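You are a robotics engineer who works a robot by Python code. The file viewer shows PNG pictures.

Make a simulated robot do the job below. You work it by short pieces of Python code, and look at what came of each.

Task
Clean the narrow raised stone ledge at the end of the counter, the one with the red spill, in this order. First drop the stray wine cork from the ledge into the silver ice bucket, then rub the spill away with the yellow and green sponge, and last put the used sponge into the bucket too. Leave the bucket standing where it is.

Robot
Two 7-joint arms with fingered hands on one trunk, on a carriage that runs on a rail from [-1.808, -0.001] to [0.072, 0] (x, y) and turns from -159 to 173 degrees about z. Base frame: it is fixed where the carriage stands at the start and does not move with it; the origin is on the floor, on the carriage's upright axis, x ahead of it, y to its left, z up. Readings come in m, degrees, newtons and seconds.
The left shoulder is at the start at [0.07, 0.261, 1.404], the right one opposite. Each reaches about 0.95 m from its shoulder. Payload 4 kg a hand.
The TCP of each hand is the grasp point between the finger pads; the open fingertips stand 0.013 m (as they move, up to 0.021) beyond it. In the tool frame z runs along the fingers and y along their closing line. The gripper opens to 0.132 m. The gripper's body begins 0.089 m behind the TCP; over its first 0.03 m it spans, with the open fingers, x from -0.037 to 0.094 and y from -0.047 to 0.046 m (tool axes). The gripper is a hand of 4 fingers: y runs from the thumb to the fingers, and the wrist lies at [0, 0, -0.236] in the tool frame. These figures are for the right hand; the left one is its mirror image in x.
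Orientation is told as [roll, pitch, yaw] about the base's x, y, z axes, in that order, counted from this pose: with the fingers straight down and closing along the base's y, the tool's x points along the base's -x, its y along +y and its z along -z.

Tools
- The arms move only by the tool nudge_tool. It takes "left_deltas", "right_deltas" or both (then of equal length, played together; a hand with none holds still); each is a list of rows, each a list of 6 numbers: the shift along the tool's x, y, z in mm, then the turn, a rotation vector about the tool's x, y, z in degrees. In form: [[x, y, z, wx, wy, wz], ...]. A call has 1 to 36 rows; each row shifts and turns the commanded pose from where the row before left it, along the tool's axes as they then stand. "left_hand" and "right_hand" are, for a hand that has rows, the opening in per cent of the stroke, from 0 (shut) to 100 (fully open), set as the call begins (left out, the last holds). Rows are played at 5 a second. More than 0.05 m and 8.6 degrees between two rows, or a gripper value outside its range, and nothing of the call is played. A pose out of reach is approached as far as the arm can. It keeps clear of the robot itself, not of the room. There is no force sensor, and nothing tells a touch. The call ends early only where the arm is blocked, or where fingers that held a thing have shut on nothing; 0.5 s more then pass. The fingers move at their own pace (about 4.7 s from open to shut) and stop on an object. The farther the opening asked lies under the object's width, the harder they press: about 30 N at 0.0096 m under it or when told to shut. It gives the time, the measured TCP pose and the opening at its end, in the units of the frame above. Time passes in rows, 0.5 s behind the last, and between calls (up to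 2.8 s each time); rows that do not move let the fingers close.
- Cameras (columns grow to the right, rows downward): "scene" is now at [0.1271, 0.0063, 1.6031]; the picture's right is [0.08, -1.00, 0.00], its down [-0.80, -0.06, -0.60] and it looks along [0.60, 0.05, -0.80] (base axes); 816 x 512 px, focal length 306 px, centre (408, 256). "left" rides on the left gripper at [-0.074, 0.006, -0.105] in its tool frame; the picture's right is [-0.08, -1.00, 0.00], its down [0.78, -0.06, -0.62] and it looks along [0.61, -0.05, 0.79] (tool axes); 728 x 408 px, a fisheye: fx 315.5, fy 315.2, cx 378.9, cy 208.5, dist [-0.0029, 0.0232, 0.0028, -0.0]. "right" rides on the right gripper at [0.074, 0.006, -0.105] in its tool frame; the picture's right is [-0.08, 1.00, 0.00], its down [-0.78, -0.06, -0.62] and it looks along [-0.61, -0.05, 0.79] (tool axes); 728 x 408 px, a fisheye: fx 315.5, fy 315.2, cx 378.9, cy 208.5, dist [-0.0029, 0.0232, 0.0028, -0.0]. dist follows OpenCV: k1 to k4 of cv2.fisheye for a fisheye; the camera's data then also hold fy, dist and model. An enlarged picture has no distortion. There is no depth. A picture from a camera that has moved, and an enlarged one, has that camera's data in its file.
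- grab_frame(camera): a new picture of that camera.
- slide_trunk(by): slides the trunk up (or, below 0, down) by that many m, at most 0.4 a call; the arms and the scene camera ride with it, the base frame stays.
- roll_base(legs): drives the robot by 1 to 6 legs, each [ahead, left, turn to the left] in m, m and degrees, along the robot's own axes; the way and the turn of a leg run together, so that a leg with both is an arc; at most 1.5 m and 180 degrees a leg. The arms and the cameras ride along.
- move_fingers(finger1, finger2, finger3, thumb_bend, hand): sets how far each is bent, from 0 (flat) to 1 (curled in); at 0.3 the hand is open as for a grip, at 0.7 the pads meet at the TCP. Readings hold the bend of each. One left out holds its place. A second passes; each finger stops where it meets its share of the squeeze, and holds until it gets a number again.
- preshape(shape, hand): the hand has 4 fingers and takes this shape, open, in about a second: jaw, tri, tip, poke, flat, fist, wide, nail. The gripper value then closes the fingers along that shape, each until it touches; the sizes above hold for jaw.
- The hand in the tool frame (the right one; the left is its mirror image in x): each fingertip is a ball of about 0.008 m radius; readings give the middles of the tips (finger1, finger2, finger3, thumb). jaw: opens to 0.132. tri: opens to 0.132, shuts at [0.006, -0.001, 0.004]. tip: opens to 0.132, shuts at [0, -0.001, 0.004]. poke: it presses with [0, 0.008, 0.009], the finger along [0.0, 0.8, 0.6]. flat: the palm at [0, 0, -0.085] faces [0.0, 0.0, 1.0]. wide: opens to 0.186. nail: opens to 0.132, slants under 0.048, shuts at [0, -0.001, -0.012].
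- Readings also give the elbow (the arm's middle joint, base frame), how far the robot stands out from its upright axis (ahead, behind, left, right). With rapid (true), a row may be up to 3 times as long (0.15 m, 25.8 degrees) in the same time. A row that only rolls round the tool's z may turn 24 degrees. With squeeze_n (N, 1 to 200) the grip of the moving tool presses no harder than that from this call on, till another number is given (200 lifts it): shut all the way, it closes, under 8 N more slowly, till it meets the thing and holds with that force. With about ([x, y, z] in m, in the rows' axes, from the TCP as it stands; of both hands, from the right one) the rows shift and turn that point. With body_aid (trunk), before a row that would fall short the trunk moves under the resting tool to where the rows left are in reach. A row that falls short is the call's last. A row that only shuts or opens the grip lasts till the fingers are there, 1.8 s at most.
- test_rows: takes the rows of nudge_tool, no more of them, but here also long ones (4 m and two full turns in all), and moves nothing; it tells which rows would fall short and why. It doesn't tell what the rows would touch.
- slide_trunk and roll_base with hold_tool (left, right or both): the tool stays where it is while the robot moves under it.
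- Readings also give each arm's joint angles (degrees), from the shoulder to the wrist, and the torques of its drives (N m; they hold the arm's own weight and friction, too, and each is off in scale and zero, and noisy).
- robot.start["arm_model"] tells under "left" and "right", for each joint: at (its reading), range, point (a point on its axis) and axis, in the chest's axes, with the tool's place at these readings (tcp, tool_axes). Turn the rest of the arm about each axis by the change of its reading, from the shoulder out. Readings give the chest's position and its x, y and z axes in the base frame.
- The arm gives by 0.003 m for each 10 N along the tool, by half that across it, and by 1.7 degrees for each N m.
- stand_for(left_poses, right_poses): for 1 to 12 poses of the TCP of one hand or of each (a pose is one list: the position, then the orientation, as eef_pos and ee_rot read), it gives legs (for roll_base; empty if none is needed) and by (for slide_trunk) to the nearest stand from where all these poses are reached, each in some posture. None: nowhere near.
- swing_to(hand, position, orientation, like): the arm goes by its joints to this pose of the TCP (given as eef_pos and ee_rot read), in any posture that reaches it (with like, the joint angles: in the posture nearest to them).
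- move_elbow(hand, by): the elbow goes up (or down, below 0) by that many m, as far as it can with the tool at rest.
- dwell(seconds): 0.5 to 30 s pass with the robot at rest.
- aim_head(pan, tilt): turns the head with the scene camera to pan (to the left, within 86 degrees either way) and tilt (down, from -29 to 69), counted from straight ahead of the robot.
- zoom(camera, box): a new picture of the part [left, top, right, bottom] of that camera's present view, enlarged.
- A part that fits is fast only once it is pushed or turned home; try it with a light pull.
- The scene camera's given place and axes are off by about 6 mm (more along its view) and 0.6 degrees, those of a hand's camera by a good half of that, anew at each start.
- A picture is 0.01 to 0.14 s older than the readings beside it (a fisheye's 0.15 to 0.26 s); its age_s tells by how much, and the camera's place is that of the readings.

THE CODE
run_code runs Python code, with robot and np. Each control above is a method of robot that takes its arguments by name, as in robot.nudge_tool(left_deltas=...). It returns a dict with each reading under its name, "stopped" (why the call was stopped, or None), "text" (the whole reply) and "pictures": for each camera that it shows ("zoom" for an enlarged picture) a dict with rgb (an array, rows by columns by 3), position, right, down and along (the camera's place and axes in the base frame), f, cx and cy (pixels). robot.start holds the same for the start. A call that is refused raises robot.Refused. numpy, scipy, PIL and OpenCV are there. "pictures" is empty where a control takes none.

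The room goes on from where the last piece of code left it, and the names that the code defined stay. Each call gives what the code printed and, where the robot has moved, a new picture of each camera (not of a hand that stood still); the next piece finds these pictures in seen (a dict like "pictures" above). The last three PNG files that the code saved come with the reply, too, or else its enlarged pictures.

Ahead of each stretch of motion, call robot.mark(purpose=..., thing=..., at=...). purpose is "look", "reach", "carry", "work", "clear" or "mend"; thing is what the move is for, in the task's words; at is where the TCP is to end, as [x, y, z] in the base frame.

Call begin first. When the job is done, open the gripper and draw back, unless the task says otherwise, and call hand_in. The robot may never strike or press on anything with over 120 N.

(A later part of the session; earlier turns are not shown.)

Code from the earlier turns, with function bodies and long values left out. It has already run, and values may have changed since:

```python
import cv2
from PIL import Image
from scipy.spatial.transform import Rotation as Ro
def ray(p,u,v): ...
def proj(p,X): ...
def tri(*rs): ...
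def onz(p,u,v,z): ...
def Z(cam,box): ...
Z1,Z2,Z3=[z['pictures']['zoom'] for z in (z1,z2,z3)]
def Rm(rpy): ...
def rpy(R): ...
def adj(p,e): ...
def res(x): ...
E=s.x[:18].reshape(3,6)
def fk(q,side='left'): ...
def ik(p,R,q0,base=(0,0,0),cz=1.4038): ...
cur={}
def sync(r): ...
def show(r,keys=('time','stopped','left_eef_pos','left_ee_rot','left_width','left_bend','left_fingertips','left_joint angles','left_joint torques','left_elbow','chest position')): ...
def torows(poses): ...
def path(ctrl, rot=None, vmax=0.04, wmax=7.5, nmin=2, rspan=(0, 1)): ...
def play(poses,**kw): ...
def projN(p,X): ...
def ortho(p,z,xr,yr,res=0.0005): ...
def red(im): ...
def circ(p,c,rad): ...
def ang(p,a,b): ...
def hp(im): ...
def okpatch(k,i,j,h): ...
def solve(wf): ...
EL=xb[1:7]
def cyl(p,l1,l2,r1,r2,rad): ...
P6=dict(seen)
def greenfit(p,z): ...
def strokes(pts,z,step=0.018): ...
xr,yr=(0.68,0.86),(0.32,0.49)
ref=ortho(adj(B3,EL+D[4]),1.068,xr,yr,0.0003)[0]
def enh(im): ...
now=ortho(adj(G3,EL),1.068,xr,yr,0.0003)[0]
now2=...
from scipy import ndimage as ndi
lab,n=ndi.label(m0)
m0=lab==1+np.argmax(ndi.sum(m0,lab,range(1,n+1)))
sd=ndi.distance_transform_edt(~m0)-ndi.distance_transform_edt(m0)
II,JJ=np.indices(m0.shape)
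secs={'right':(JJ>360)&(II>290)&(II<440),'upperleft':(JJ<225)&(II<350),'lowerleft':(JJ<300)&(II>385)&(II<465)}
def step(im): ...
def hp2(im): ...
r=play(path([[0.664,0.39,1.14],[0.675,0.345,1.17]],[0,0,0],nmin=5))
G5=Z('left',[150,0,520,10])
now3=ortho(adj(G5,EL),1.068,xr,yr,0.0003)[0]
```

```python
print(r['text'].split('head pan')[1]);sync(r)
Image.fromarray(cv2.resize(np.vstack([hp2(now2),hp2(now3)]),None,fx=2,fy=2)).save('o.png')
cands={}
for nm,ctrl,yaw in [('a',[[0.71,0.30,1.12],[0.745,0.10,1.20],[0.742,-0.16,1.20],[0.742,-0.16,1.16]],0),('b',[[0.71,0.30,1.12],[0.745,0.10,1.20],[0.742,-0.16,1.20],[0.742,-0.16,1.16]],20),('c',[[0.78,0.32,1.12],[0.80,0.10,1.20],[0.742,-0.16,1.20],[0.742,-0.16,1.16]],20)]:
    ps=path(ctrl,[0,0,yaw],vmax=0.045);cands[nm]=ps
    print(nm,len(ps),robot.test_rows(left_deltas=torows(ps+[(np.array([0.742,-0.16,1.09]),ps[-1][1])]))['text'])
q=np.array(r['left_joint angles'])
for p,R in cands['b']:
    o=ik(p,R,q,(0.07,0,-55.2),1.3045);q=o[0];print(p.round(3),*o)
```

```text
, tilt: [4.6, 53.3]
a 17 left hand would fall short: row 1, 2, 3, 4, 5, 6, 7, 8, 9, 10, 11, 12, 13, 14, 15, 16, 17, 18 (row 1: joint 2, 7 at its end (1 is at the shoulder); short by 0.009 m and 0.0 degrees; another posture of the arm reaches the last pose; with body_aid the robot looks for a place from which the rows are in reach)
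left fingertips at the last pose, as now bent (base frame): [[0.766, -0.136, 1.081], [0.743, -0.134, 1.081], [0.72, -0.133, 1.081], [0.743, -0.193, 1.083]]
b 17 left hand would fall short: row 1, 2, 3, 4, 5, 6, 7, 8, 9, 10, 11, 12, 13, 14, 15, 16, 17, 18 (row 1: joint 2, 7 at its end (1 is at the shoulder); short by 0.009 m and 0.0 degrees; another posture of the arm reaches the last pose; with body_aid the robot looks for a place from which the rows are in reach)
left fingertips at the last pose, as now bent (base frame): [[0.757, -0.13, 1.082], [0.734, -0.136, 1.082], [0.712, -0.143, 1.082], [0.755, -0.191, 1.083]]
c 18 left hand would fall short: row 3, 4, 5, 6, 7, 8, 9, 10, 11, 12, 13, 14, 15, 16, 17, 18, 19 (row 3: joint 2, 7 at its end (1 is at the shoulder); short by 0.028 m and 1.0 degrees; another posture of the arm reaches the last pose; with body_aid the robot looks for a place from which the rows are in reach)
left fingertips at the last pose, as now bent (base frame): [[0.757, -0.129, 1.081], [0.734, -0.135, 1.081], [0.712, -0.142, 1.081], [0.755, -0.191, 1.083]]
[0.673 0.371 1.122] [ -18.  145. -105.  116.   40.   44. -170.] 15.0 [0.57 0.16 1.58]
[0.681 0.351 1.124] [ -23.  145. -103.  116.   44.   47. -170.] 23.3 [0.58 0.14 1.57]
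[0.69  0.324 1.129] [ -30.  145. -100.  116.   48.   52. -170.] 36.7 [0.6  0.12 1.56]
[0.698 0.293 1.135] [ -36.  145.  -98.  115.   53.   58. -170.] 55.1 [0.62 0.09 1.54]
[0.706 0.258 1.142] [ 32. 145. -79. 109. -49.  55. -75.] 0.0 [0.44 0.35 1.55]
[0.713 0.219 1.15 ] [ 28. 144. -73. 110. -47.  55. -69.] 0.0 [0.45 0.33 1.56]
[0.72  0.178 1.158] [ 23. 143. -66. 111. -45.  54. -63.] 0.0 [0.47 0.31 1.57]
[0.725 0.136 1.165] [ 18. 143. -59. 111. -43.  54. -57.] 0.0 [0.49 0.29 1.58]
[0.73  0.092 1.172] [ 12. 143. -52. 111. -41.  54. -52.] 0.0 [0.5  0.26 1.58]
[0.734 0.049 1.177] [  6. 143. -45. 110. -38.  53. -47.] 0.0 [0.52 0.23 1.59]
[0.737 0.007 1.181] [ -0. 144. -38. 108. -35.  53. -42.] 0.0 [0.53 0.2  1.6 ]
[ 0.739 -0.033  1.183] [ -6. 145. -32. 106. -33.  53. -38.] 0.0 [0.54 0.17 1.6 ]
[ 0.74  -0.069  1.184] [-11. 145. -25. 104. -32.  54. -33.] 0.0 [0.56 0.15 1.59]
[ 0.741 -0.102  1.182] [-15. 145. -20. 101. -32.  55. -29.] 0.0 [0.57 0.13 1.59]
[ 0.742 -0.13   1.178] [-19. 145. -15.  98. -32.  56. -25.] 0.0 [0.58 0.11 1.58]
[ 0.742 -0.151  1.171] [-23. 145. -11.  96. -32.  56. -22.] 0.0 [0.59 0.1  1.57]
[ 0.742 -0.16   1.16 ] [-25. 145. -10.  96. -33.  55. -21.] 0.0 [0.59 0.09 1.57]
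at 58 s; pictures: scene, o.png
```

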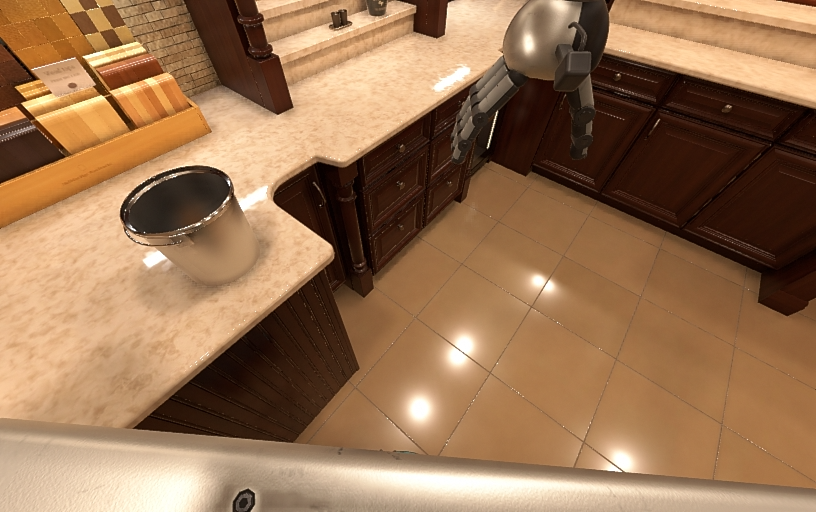

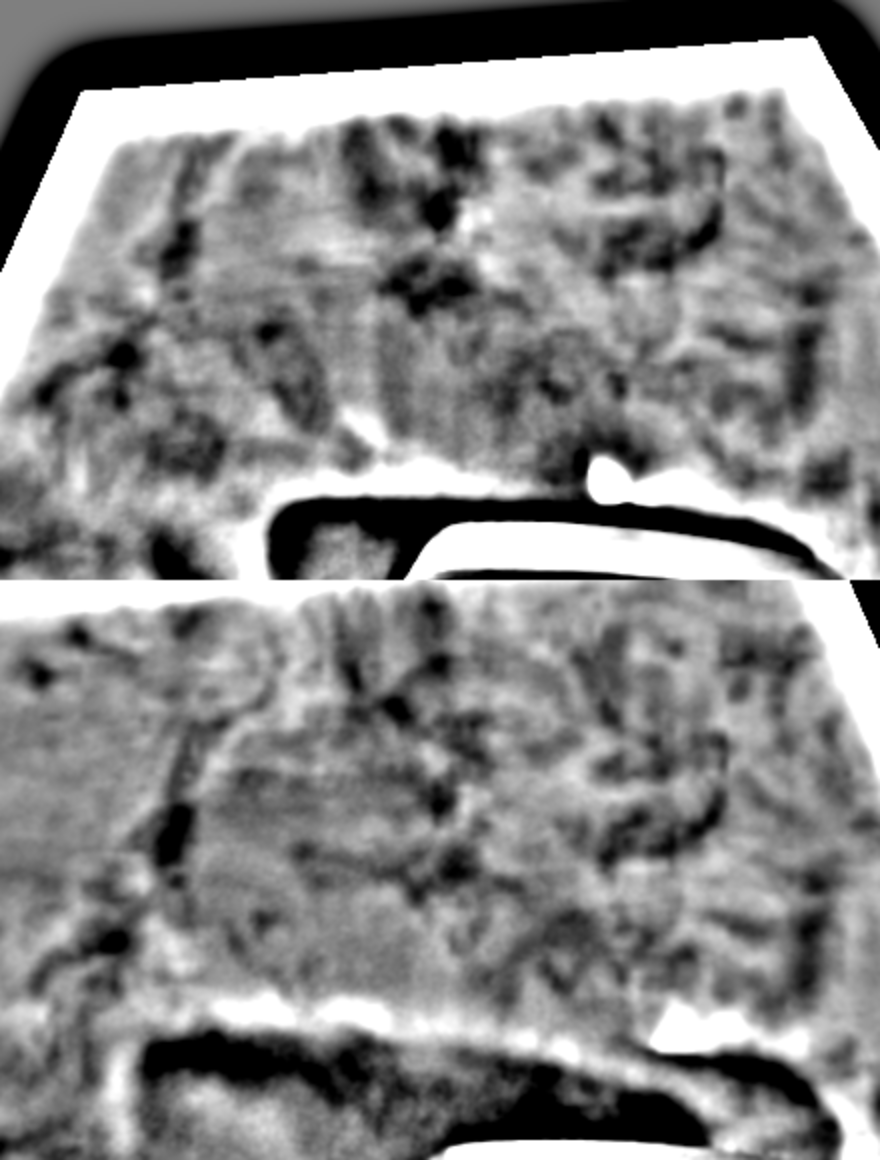

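```python
qs=np.array(r['left_joint angles']);Rb=Ro.from_euler('z',-55.2,degrees=True).as_matrix();cb=np.array([0.07,0,1.3045])
for like,yaw,zt in [([-25,137,3,93,-45,62,-45],0,1.19),([-27,144,-9,96,-33,55,-70],-30,1.19),([-27,144,-9,96,-33,55,-85],-45,1.18)]:
    o=ik([0.742,-0.162,zt],Rm([0,0,yaw]),np.array(like,float),(0.07,0,-55.2),1.3045);print(o)
    for u in np.linspace(0,1,11):
        p,R,pts=fk(qs+(o[0]-qs)*u);p=Rb@p+cb;R=Rb@R
        low=min((p+R@np.array([x,y,0.023]))[2] for x in(-.047,.047) for y in(-.04,.022))
        print('  ',p.round(3),rpy(R),round(low,3),(Rb@pts[3]+cb).round(2))
```

```text
(array([-23., 139.,  -1.,  92., -42.,  64., -34.]), 0.0, array([0.61, 0.12, 1.55]))
   [0.668 0.385 1.12 ] [-0.1  0.3 -0.3] 1.097 [0.56 0.16 1.59]
   [0.698 0.315 1.099] [-5.   4.4 -2.1] 1.071 [0.56 0.16 1.58]
   [0.716 0.246 1.086] [-8.1  8.8 -4.3] 1.053 [0.57 0.16 1.58]
   [0.725 0.181 1.08 ] [-9.5 12.8 -6.4] 1.044 [0.58 0.15 1.57]
   [0.729 0.12  1.081] [-9.2 16.  -8.1] 1.042 [0.58 0.15 1.57]
   [0.731 0.065 1.086] [-7.5 17.7 -9.2] 1.048 [0.59 0.14 1.56]
   [0.731 0.015 1.097] [-4.8 17.6 -9.3] 1.059 [0.59 0.13 1.56]
   [ 0.733 -0.032  1.112] [-1.9 15.5 -8.6] 1.077 [0.6  0.13 1.56]
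   [ 0.736 -0.077  1.133] [ 0.3 11.4 -6.9] 1.101 [0.6  0.13 1.55]
   [ 0.74  -0.121  1.16 ] [ 1.1  5.7 -4.2] 1.132 [0.6  0.12 1.55]
   [ 0.746 -0.164  1.195] [-0.3 -1.  -0.1] 1.171 [0.6  0.12 1.55]
(array([-23., 145.,  -8.,  94., -33.,  59., -70.]), 0.0, array([0.59, 0.1 , 1.57]))
   [0.668 0.385 1.12 ] [-0.1  0.3 -0.3] 1.097 [0.56 0.16 1.59]
   [0.7   0.321 1.104] [-4.3  3.3 -4.5] 1.077 [0.56 0.16 1.59]
   [0.721 0.256 1.095] [-7.4  6.1 -8.9] 1.064 [0.57 0.15 1.58]
   [0.735 0.194 1.091] [ -9.2   8.7 -13.4] 1.058 [0.57 0.14 1.58]
   [0.743 0.134 1.092] [-10.   10.7 -17.6] 1.057 [0.58 0.14 1.58]
   [0.746 0.078 1.097] [ -9.6  11.9 -21.5] 1.061 [0.58 0.13 1.58]
   [0.747 0.026 1.106] [ -8.4  12.  -24.7] 1.071 [0.58 0.12 1.57]
   [ 0.746 -0.024  1.12 ] [ -6.4  11.  -27.3] 1.086 [0.58 0.12 1.57]
   [ 0.745 -0.072  1.138] [ -4.    8.6 -29.1] 1.107 [0.59 0.11 1.57]
   [ 0.743 -0.119  1.16 ] [ -1.8   4.9 -30.1] 1.133 [0.59 0.1  1.57]
   [ 0.74  -0.165  1.188] [ -0.1  -0.2 -30.3] 1.165 [0.59 0.09 1.57]
(array([-24., 145.,  -9.,  94., -33.,  58., -85.]), 0.0, array([0.59, 0.09, 1.57]))
   [0.668 0.385 1.12 ] [-0.1  0.3 -0.3] 1.097 [0.56 0.16 1.59]
   [0.699 0.322 1.104] [-4.2  3.2 -5.9] 1.077 [0.56 0.16 1.59]
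   [0.721 0.259 1.094] [ -7.2   5.8 -11.7] 1.064 [0.57 0.15 1.58]
   [0.735 0.198 1.09 ] [ -9.3   8.1 -17.6] 1.057 [0.57 0.14 1.58]
   [0.743 0.139 1.09 ] [-10.3   9.8 -23.2] 1.055 [0.58 0.14 1.58]
   [0.747 0.084 1.094] [-10.3  10.8 -28.4] 1.059 [0.58 0.13 1.57]
   [0.748 0.032 1.102] [ -9.3  10.9 -33.1] 1.067 [0.58 0.12 1.57]
   [ 0.749 -0.018  1.114] [ -7.5  10.  -37.1] 1.081 [0.59 0.11 1.57]
   [ 0.748 -0.066  1.13 ] [ -5.    8.  -40.4] 1.099 [0.59 0.11 1.57]
   [ 0.747 -0.113  1.151] [ -2.2   4.8 -42.8] 1.123 [0.59 0.1  1.57]
   [ 0.745 -0.16   1.177] [  0.5   0.3 -44.5] 1.153 [0.59 0.09 1.57]
at 58 s; pictures: none, as the robot has not moved
```

```python
cands={}
for xo,y1 in [(0.80,0.38),(0.86,0.40),(0.92,0.42)]:
  for yaw in (0,30,60):
    ps=path([[xo,y1,1.12],[xo,0.10,1.18],[0.742,-0.16,1.21],[0.742,-0.16,1.16]],[0,0,yaw],vmax=0.045,rspan=(0,0.6));cands[(xo,yaw)]=ps
    print(xo,yaw,len(ps),round(max(p[0] for p,_ in ps),3),robot.test_rows(left_deltas=torows(ps+[(np.array([0.742,-0.16,1.09]),ps[-1][1])]))['text'].split('\n')[0][:200])
```

```text
0.8 0 18 0.774 every row is in reach
0.8 30 18 0.774 every row is in reach
0.8 60 18 0.774 every row is in reach
0.86 0 20 0.814 every row is in reach
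0.86 30 20 0.814 every row is in reach
0.86 60 20 0.814 every row is in reach
0.92 0 21 0.855 every row is in reach
0.92 30 21 0.855 every row is in reach
0.92 60 21 0.855 every row is in reach
at 58 s; pictures: scene
```

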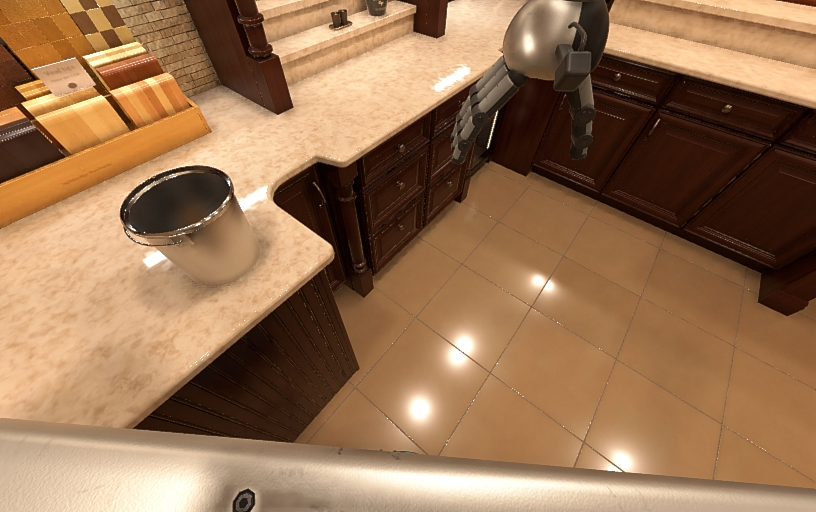

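```python
ps=path([[0.83,0.39,1.122],[0.83,0.10,1.19],[0.742,-0.16,1.20],[0.742,-0.16,1.155]],[0,0,0],vmax=0.045)
print([p.round(3).tolist() for p,_ in ps])
t=robot.test_rows(left_deltas=torows(ps+[(np.array([0.742,-0.16,1.08]),ps[-1][1])]));print(t['text'])
if t['text'].startswith('every row') and min(p[2] for p,_ in ps if p[1]<0.05)>1.15:
    robot.mark(purpose='carry',thing='used sponge',at=[0.742,-0.16,1.095])
    r=play(ps)
    H1=Z('scene',[40,60,280,300])
```

```text
[[0.681, 0.384, 1.122], [0.702, 0.38, 1.123], [0.725, 0.369, 1.126], [0.747, 0.348, 1.13], [0.765, 0.319, 1.136], [0.779, 0.284, 1.143], [0.787, 0.245, 1.15], [0.792, 0.204, 1.156], [0.794, 0.161, 1.163], [0.793, 0.118, 1.168], [0.79, 0.075, 1.173], [0.785, 0.033, 1.176], [0.778, -0.007, 1.179], [0.771, -0.044, 1.18], [0.764, -0.078, 1.18], [0.757, -0.108, 1.178], [0.75, -0.133, 1.173], [0.745, -0.152, 1.166], [0.742, -0.16, 1.155]]
every row is in reach
left fingertips at the last pose, as now bent (base frame): [[0.767, -0.136, 1.071], [0.744, -0.134, 1.071], [0.721, -0.133, 1.071], [0.744, -0.193, 1.073]]
cmd [ 0.742 -0.16   1.155] [ 0.  0. -0.] rows 19
time 62.7
stopped None
left_eef_pos [0.7443, -0.1624, 1.153]
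left_ee_rot [0.2, -0.1, -0.1]
left_width 0.0378
left_bend [0.6, 0.59, 0.58, 0.57]
left_fingertips [[-0.0234, 0.0239, 0.0064], [0.0003, 0.0265, 0.0059], [0.0227, 0.0272, 0.0059], [-0.0004, -0.0334, 0.0035]]
left_joint angles [-27.7, 133.5, 4.0, 92.6, -49.0, 63.6, -29.6]
left_joint torques [14.86, 11.22, 6.65, -3.41, 0.92, -0.04, -0.13]
left_elbow [0.6295, 0.1238, 1.5201]
chest position [0.0688, 0.0014, 1.3053]
at 63 s; pictures: scene, left, 116_zoom.png
```

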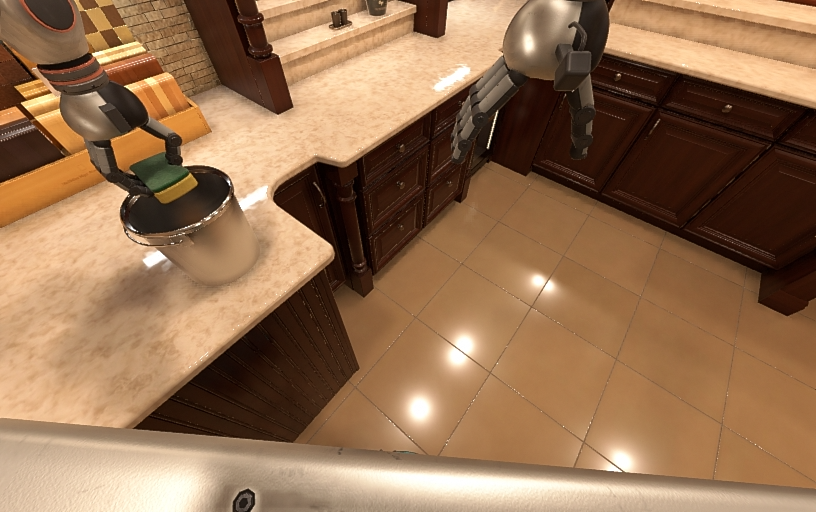

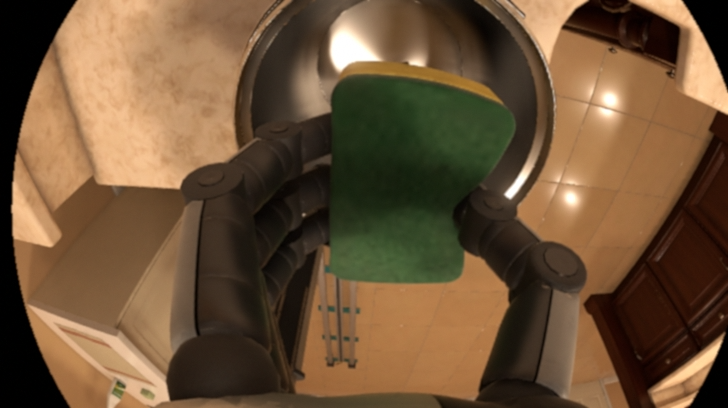

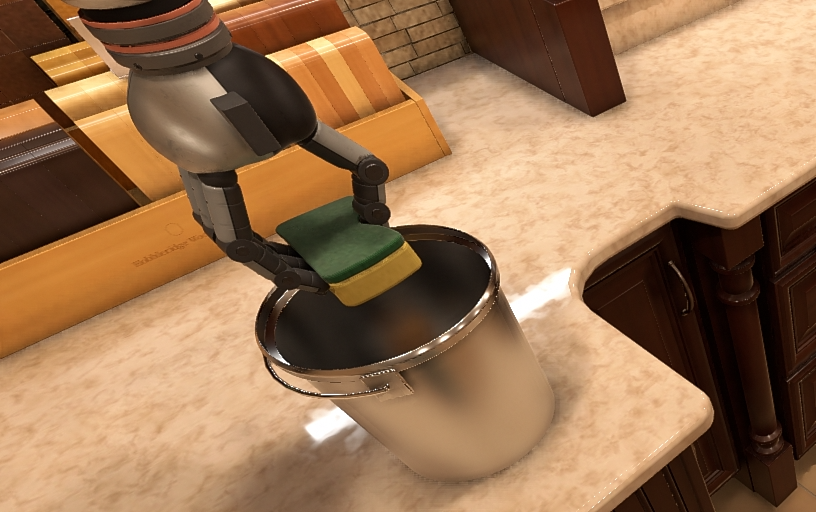

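```python
r=play(path([[0.74,-0.164,1.13],[0.74,-0.164,1.106]],nmin=4))
if not r['stopped']:
    robot.mark(purpose='clear',thing='used sponge',at=[0.72,-0.15,1.24])
    r=play([(cur['p'],cur['R'])],left_hand=60)
    H2=Z('left',[280,0,500,180])
```

```text
cmd [ 0.74  -0.164  1.106] [ 0.  0. -0.] rows 4
time 64.0
stopped None
left_eef_pos [0.7423, -0.1649, 1.103]
left_ee_rot [0.1, -0.1, -0.1]
left_width 0.0378
left_bend [0.6, 0.59, 0.58, 0.57]
left_fingertips [[-0.0234, 0.0239, 0.0064], [0.0003, 0.0265, 0.0059], [0.0227, 0.0272, 0.0059], [-0.0004, -0.0334, 0.0035]]
left_joint angles [-33.4, 133.0, 4.3, 93.7, -50.7, 57.4, -28.1]
left_joint torques [16.15, 10.19, 6.44, -3.81, 0.71, 0.07, -0.05]
left_elbow [0.6444, 0.1105, 1.5012]
chest position [0.0684, 0.0013, 1.3053]
cmd [ 0.74  -0.164  1.106] [ 0.  0. -0.] rows 1
time 64.9
stopped None
left_eef_pos [0.7422, -0.1649, 1.1033]
left_ee_rot [0.1, -0.1, -0.1]
left_width 0.0796
left_bend [0.45, 0.46, 0.46, 0.46]
left_fingertips [[-0.023, 0.0476, 0.0062], [-0.0005, 0.0479, 0.0049], [0.0229, 0.0473, 0.0056], [-0.0005, -0.0498, 0.0036]]
left_joint angles [-33.4, 133.0, 4.3, 93.7, -50.7, 57.5, -28.1]
left_joint torques [15.68, 11.45, 6.36, -3.94, 0.75, 0.14, -0.18]
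left_elbow [0.6444, 0.1105, 1.5012]
chest position [0.0683, 0.0012, 1.3053]
at 65 s; pictures: scene, left, 120_zoom.png
```

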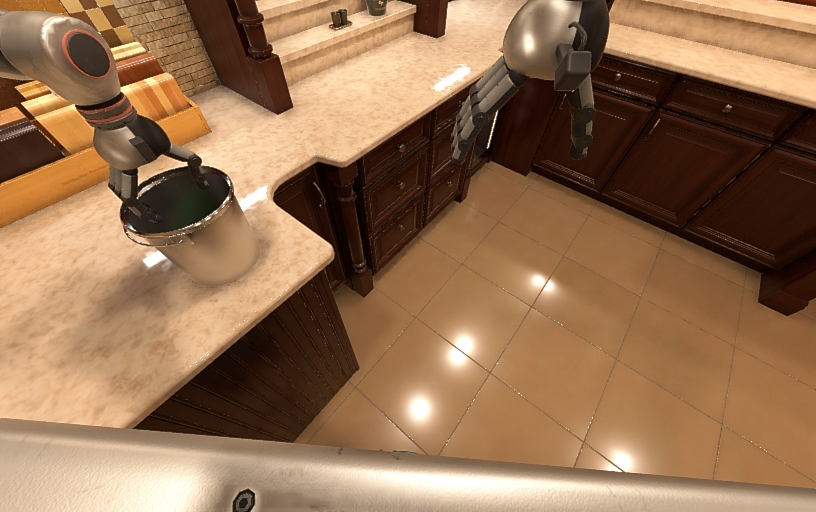

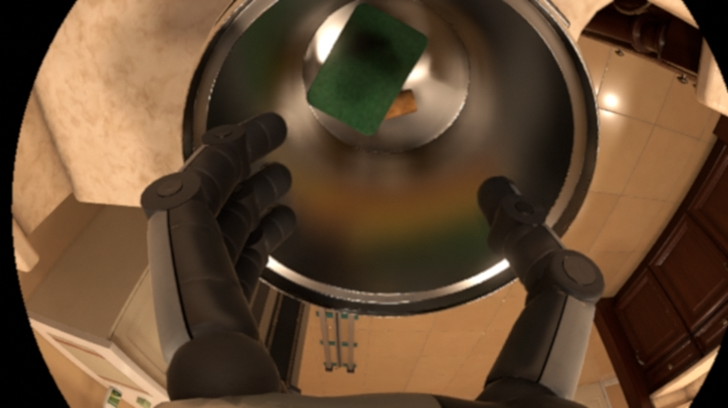

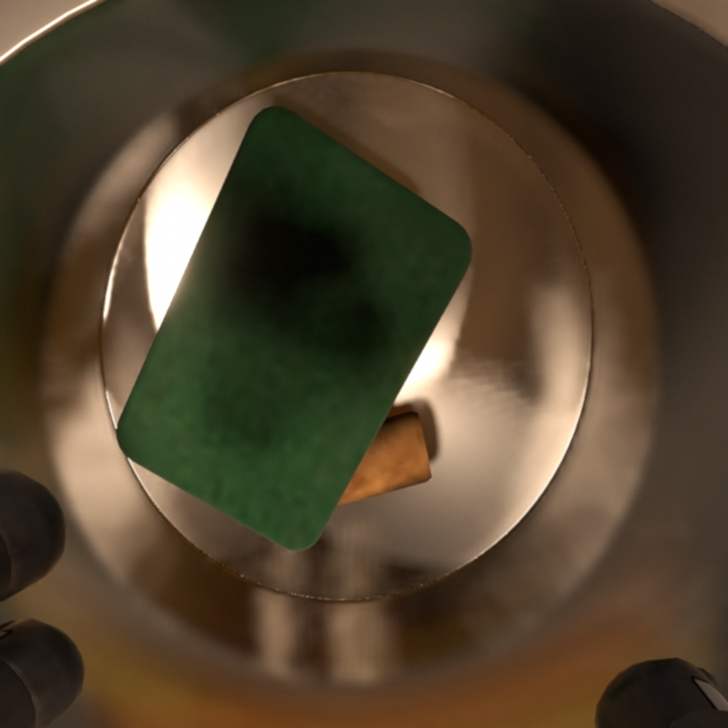

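```python
ps=path([[0.74,-0.164,1.22],[0.70,-0.10,1.28]],vmax=0.045,nmin=6)
t=robot.test_rows(left_deltas=torows(ps));print(t['text'])
if t['text'].startswith('every row'):
    robot.mark(purpose='clear',thing='silver ice bucket',at=[0.70,-0.10,1.28])
    r=play(ps,left_hand=85)
    L=robot.grab_frame(camera='left')['pictures']['left']
    print(proj(L,[0.75,0.40,1.068]),proj(L,[0.95,0.40,1.068]))
    J1=Z('left',[0,0,130,130]);J2=Z('left',[330,0,540,140]);J3=Z('scene',[100,140,280,300])
    a_=P6['scene']['rgb'][235:290,170:270].astype('f4').mean(2);b_=robot.grab_frame(camera='scene')['pictures']['scene']['rgb'][235:290,170:270].astype('f4').mean(2)
    print('bucket foot shift px',cv2.phaseCorrelate(a_,b_))
```

```text
every row is in reach
left fingertips at the last pose, as now bent (base frame): [[0.725, -0.053, 1.272], [0.702, -0.053, 1.273], [0.679, -0.053, 1.273], [0.702, -0.151, 1.273]]
cmd [ 0.7  -0.1   1.28] [ 0.  0. -0.] rows 6
time 66.8
stopped None
left_eef_pos [0.7017, -0.1012, 1.2776]
left_ee_rot [0.0, -0.2, -0.2]
left_width 0.1124
left_bend [0.36, 0.36, 0.36, 0.36]
left_fingertips [[-0.023, 0.0632, 0.0062], [-0.0005, 0.0633, 0.006], [0.0225, 0.0636, 0.0059], [-0.0002, -0.0667, 0.0046]]
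left_joint angles [-4.3, 132.6, -0.7, 98.4, -48.3, 79.4, -29.2]
left_joint torques [9.42, 13.65, 7.22, -5.02, 1.04, 0.22, -0.12]
left_elbow [0.5768, 0.2083, 1.5526]
chest position [0.0684, 0.0015, 1.3053]
[27.91938344 65.82862565] [ -3.9150934  -76.72949283]
bucket foot shift px ((-0.41242384479232896, 0.1529353514428209), 1.0771141077677409)
at 67 s; pictures: scene, left, 125_zoom.png, 126_zoom.png, 127_zoom.png
```

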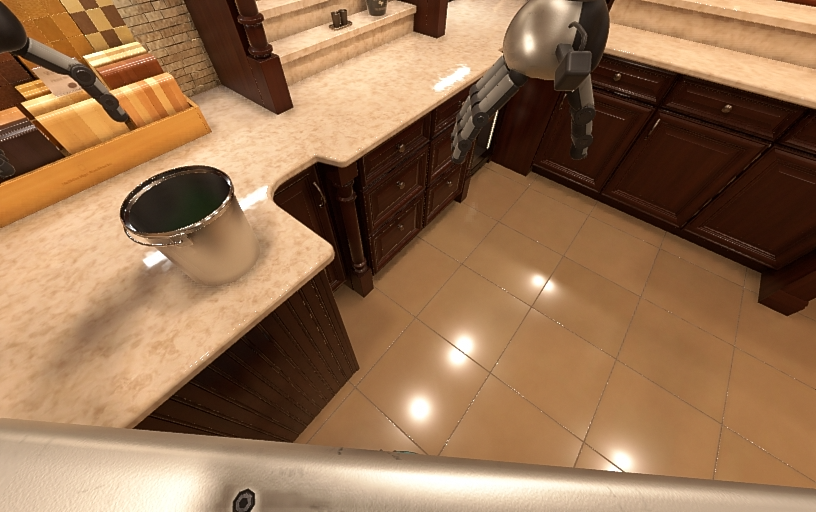

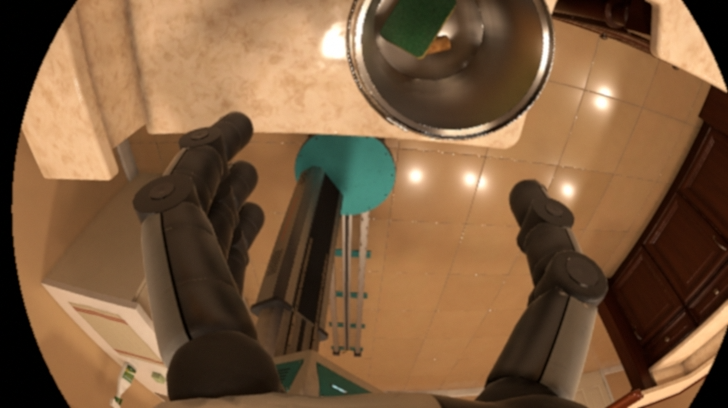

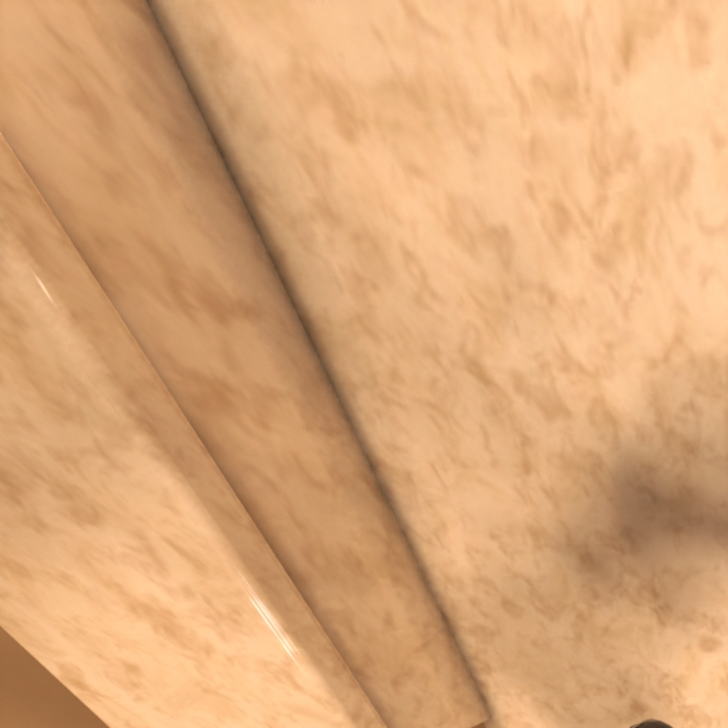

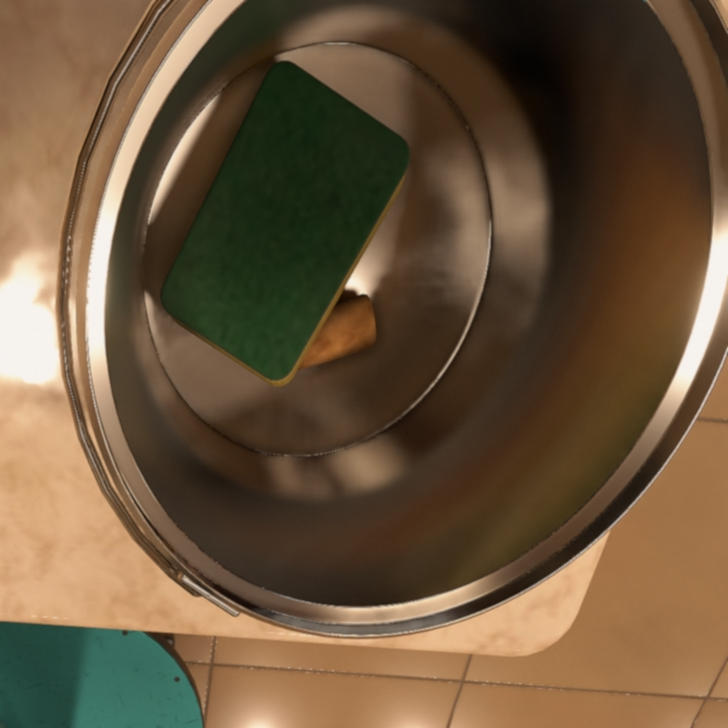

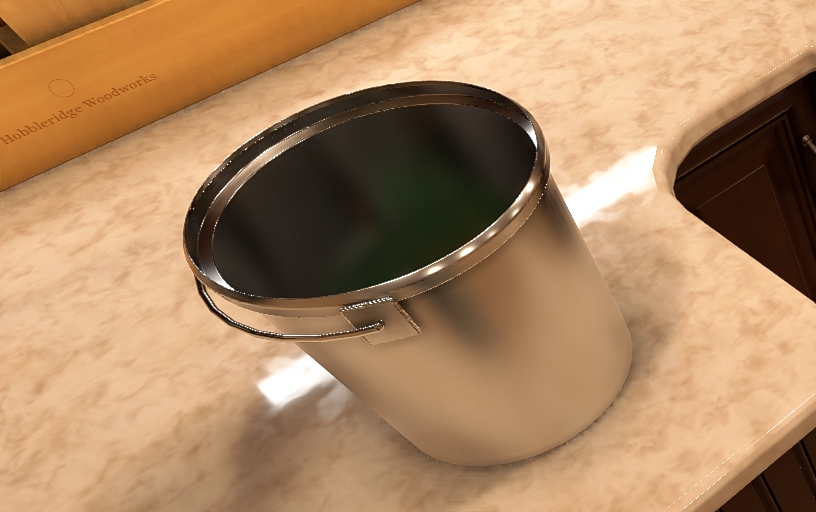

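```python
J4=Z('left',[0,0,20,190])
Image.fromarray(J4['rgb']).save('j4.png')
Image.fromarray(np.hstack([ortho(adj(Z1,E[0]),1.068,(0.55,0.95),(0.28,0.51),0.0006)[0],ortho(adj(J4,EL),1.068,(0.55,0.95),(0.28,0.51),0.0006)[0]])).save('o.png')
```

```text
at 67 s; pictures: j4.png, o.png
```

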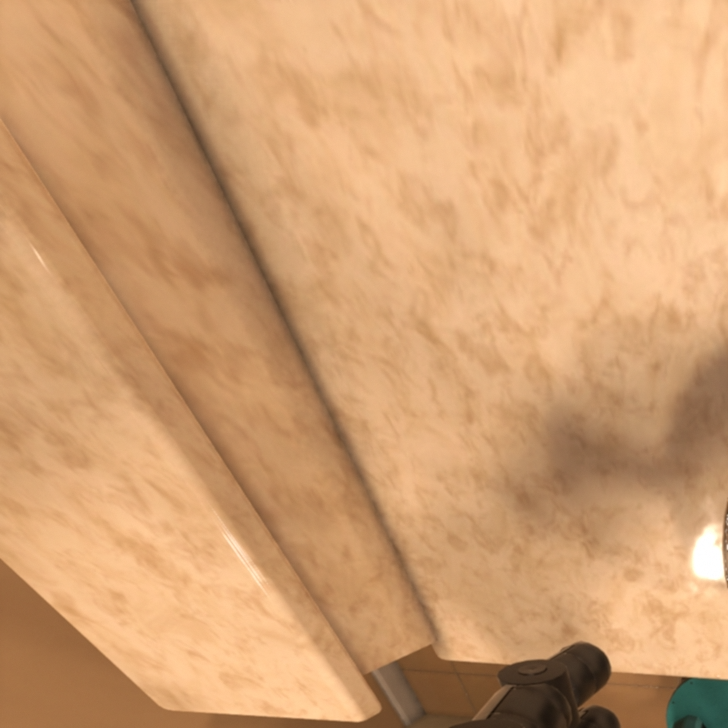

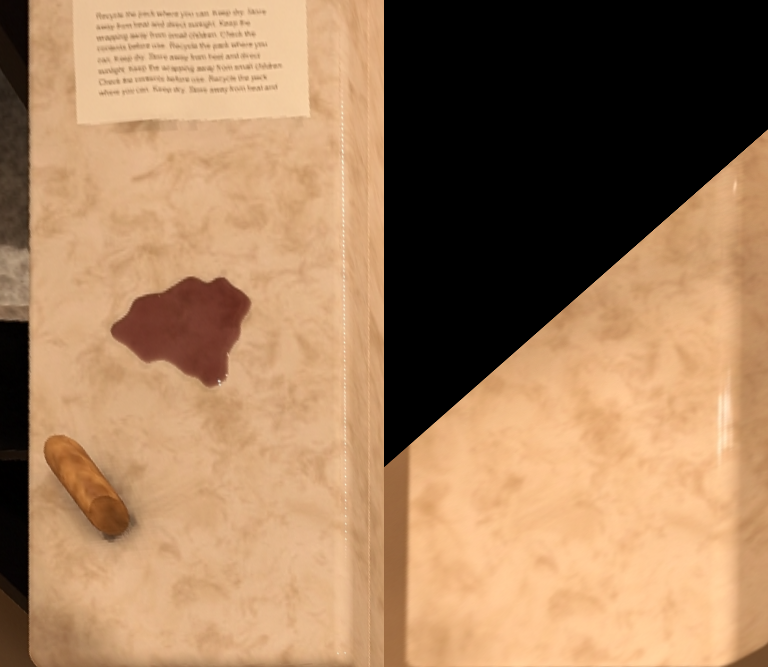

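Request:
hand_in()

```text
Handed in.
```

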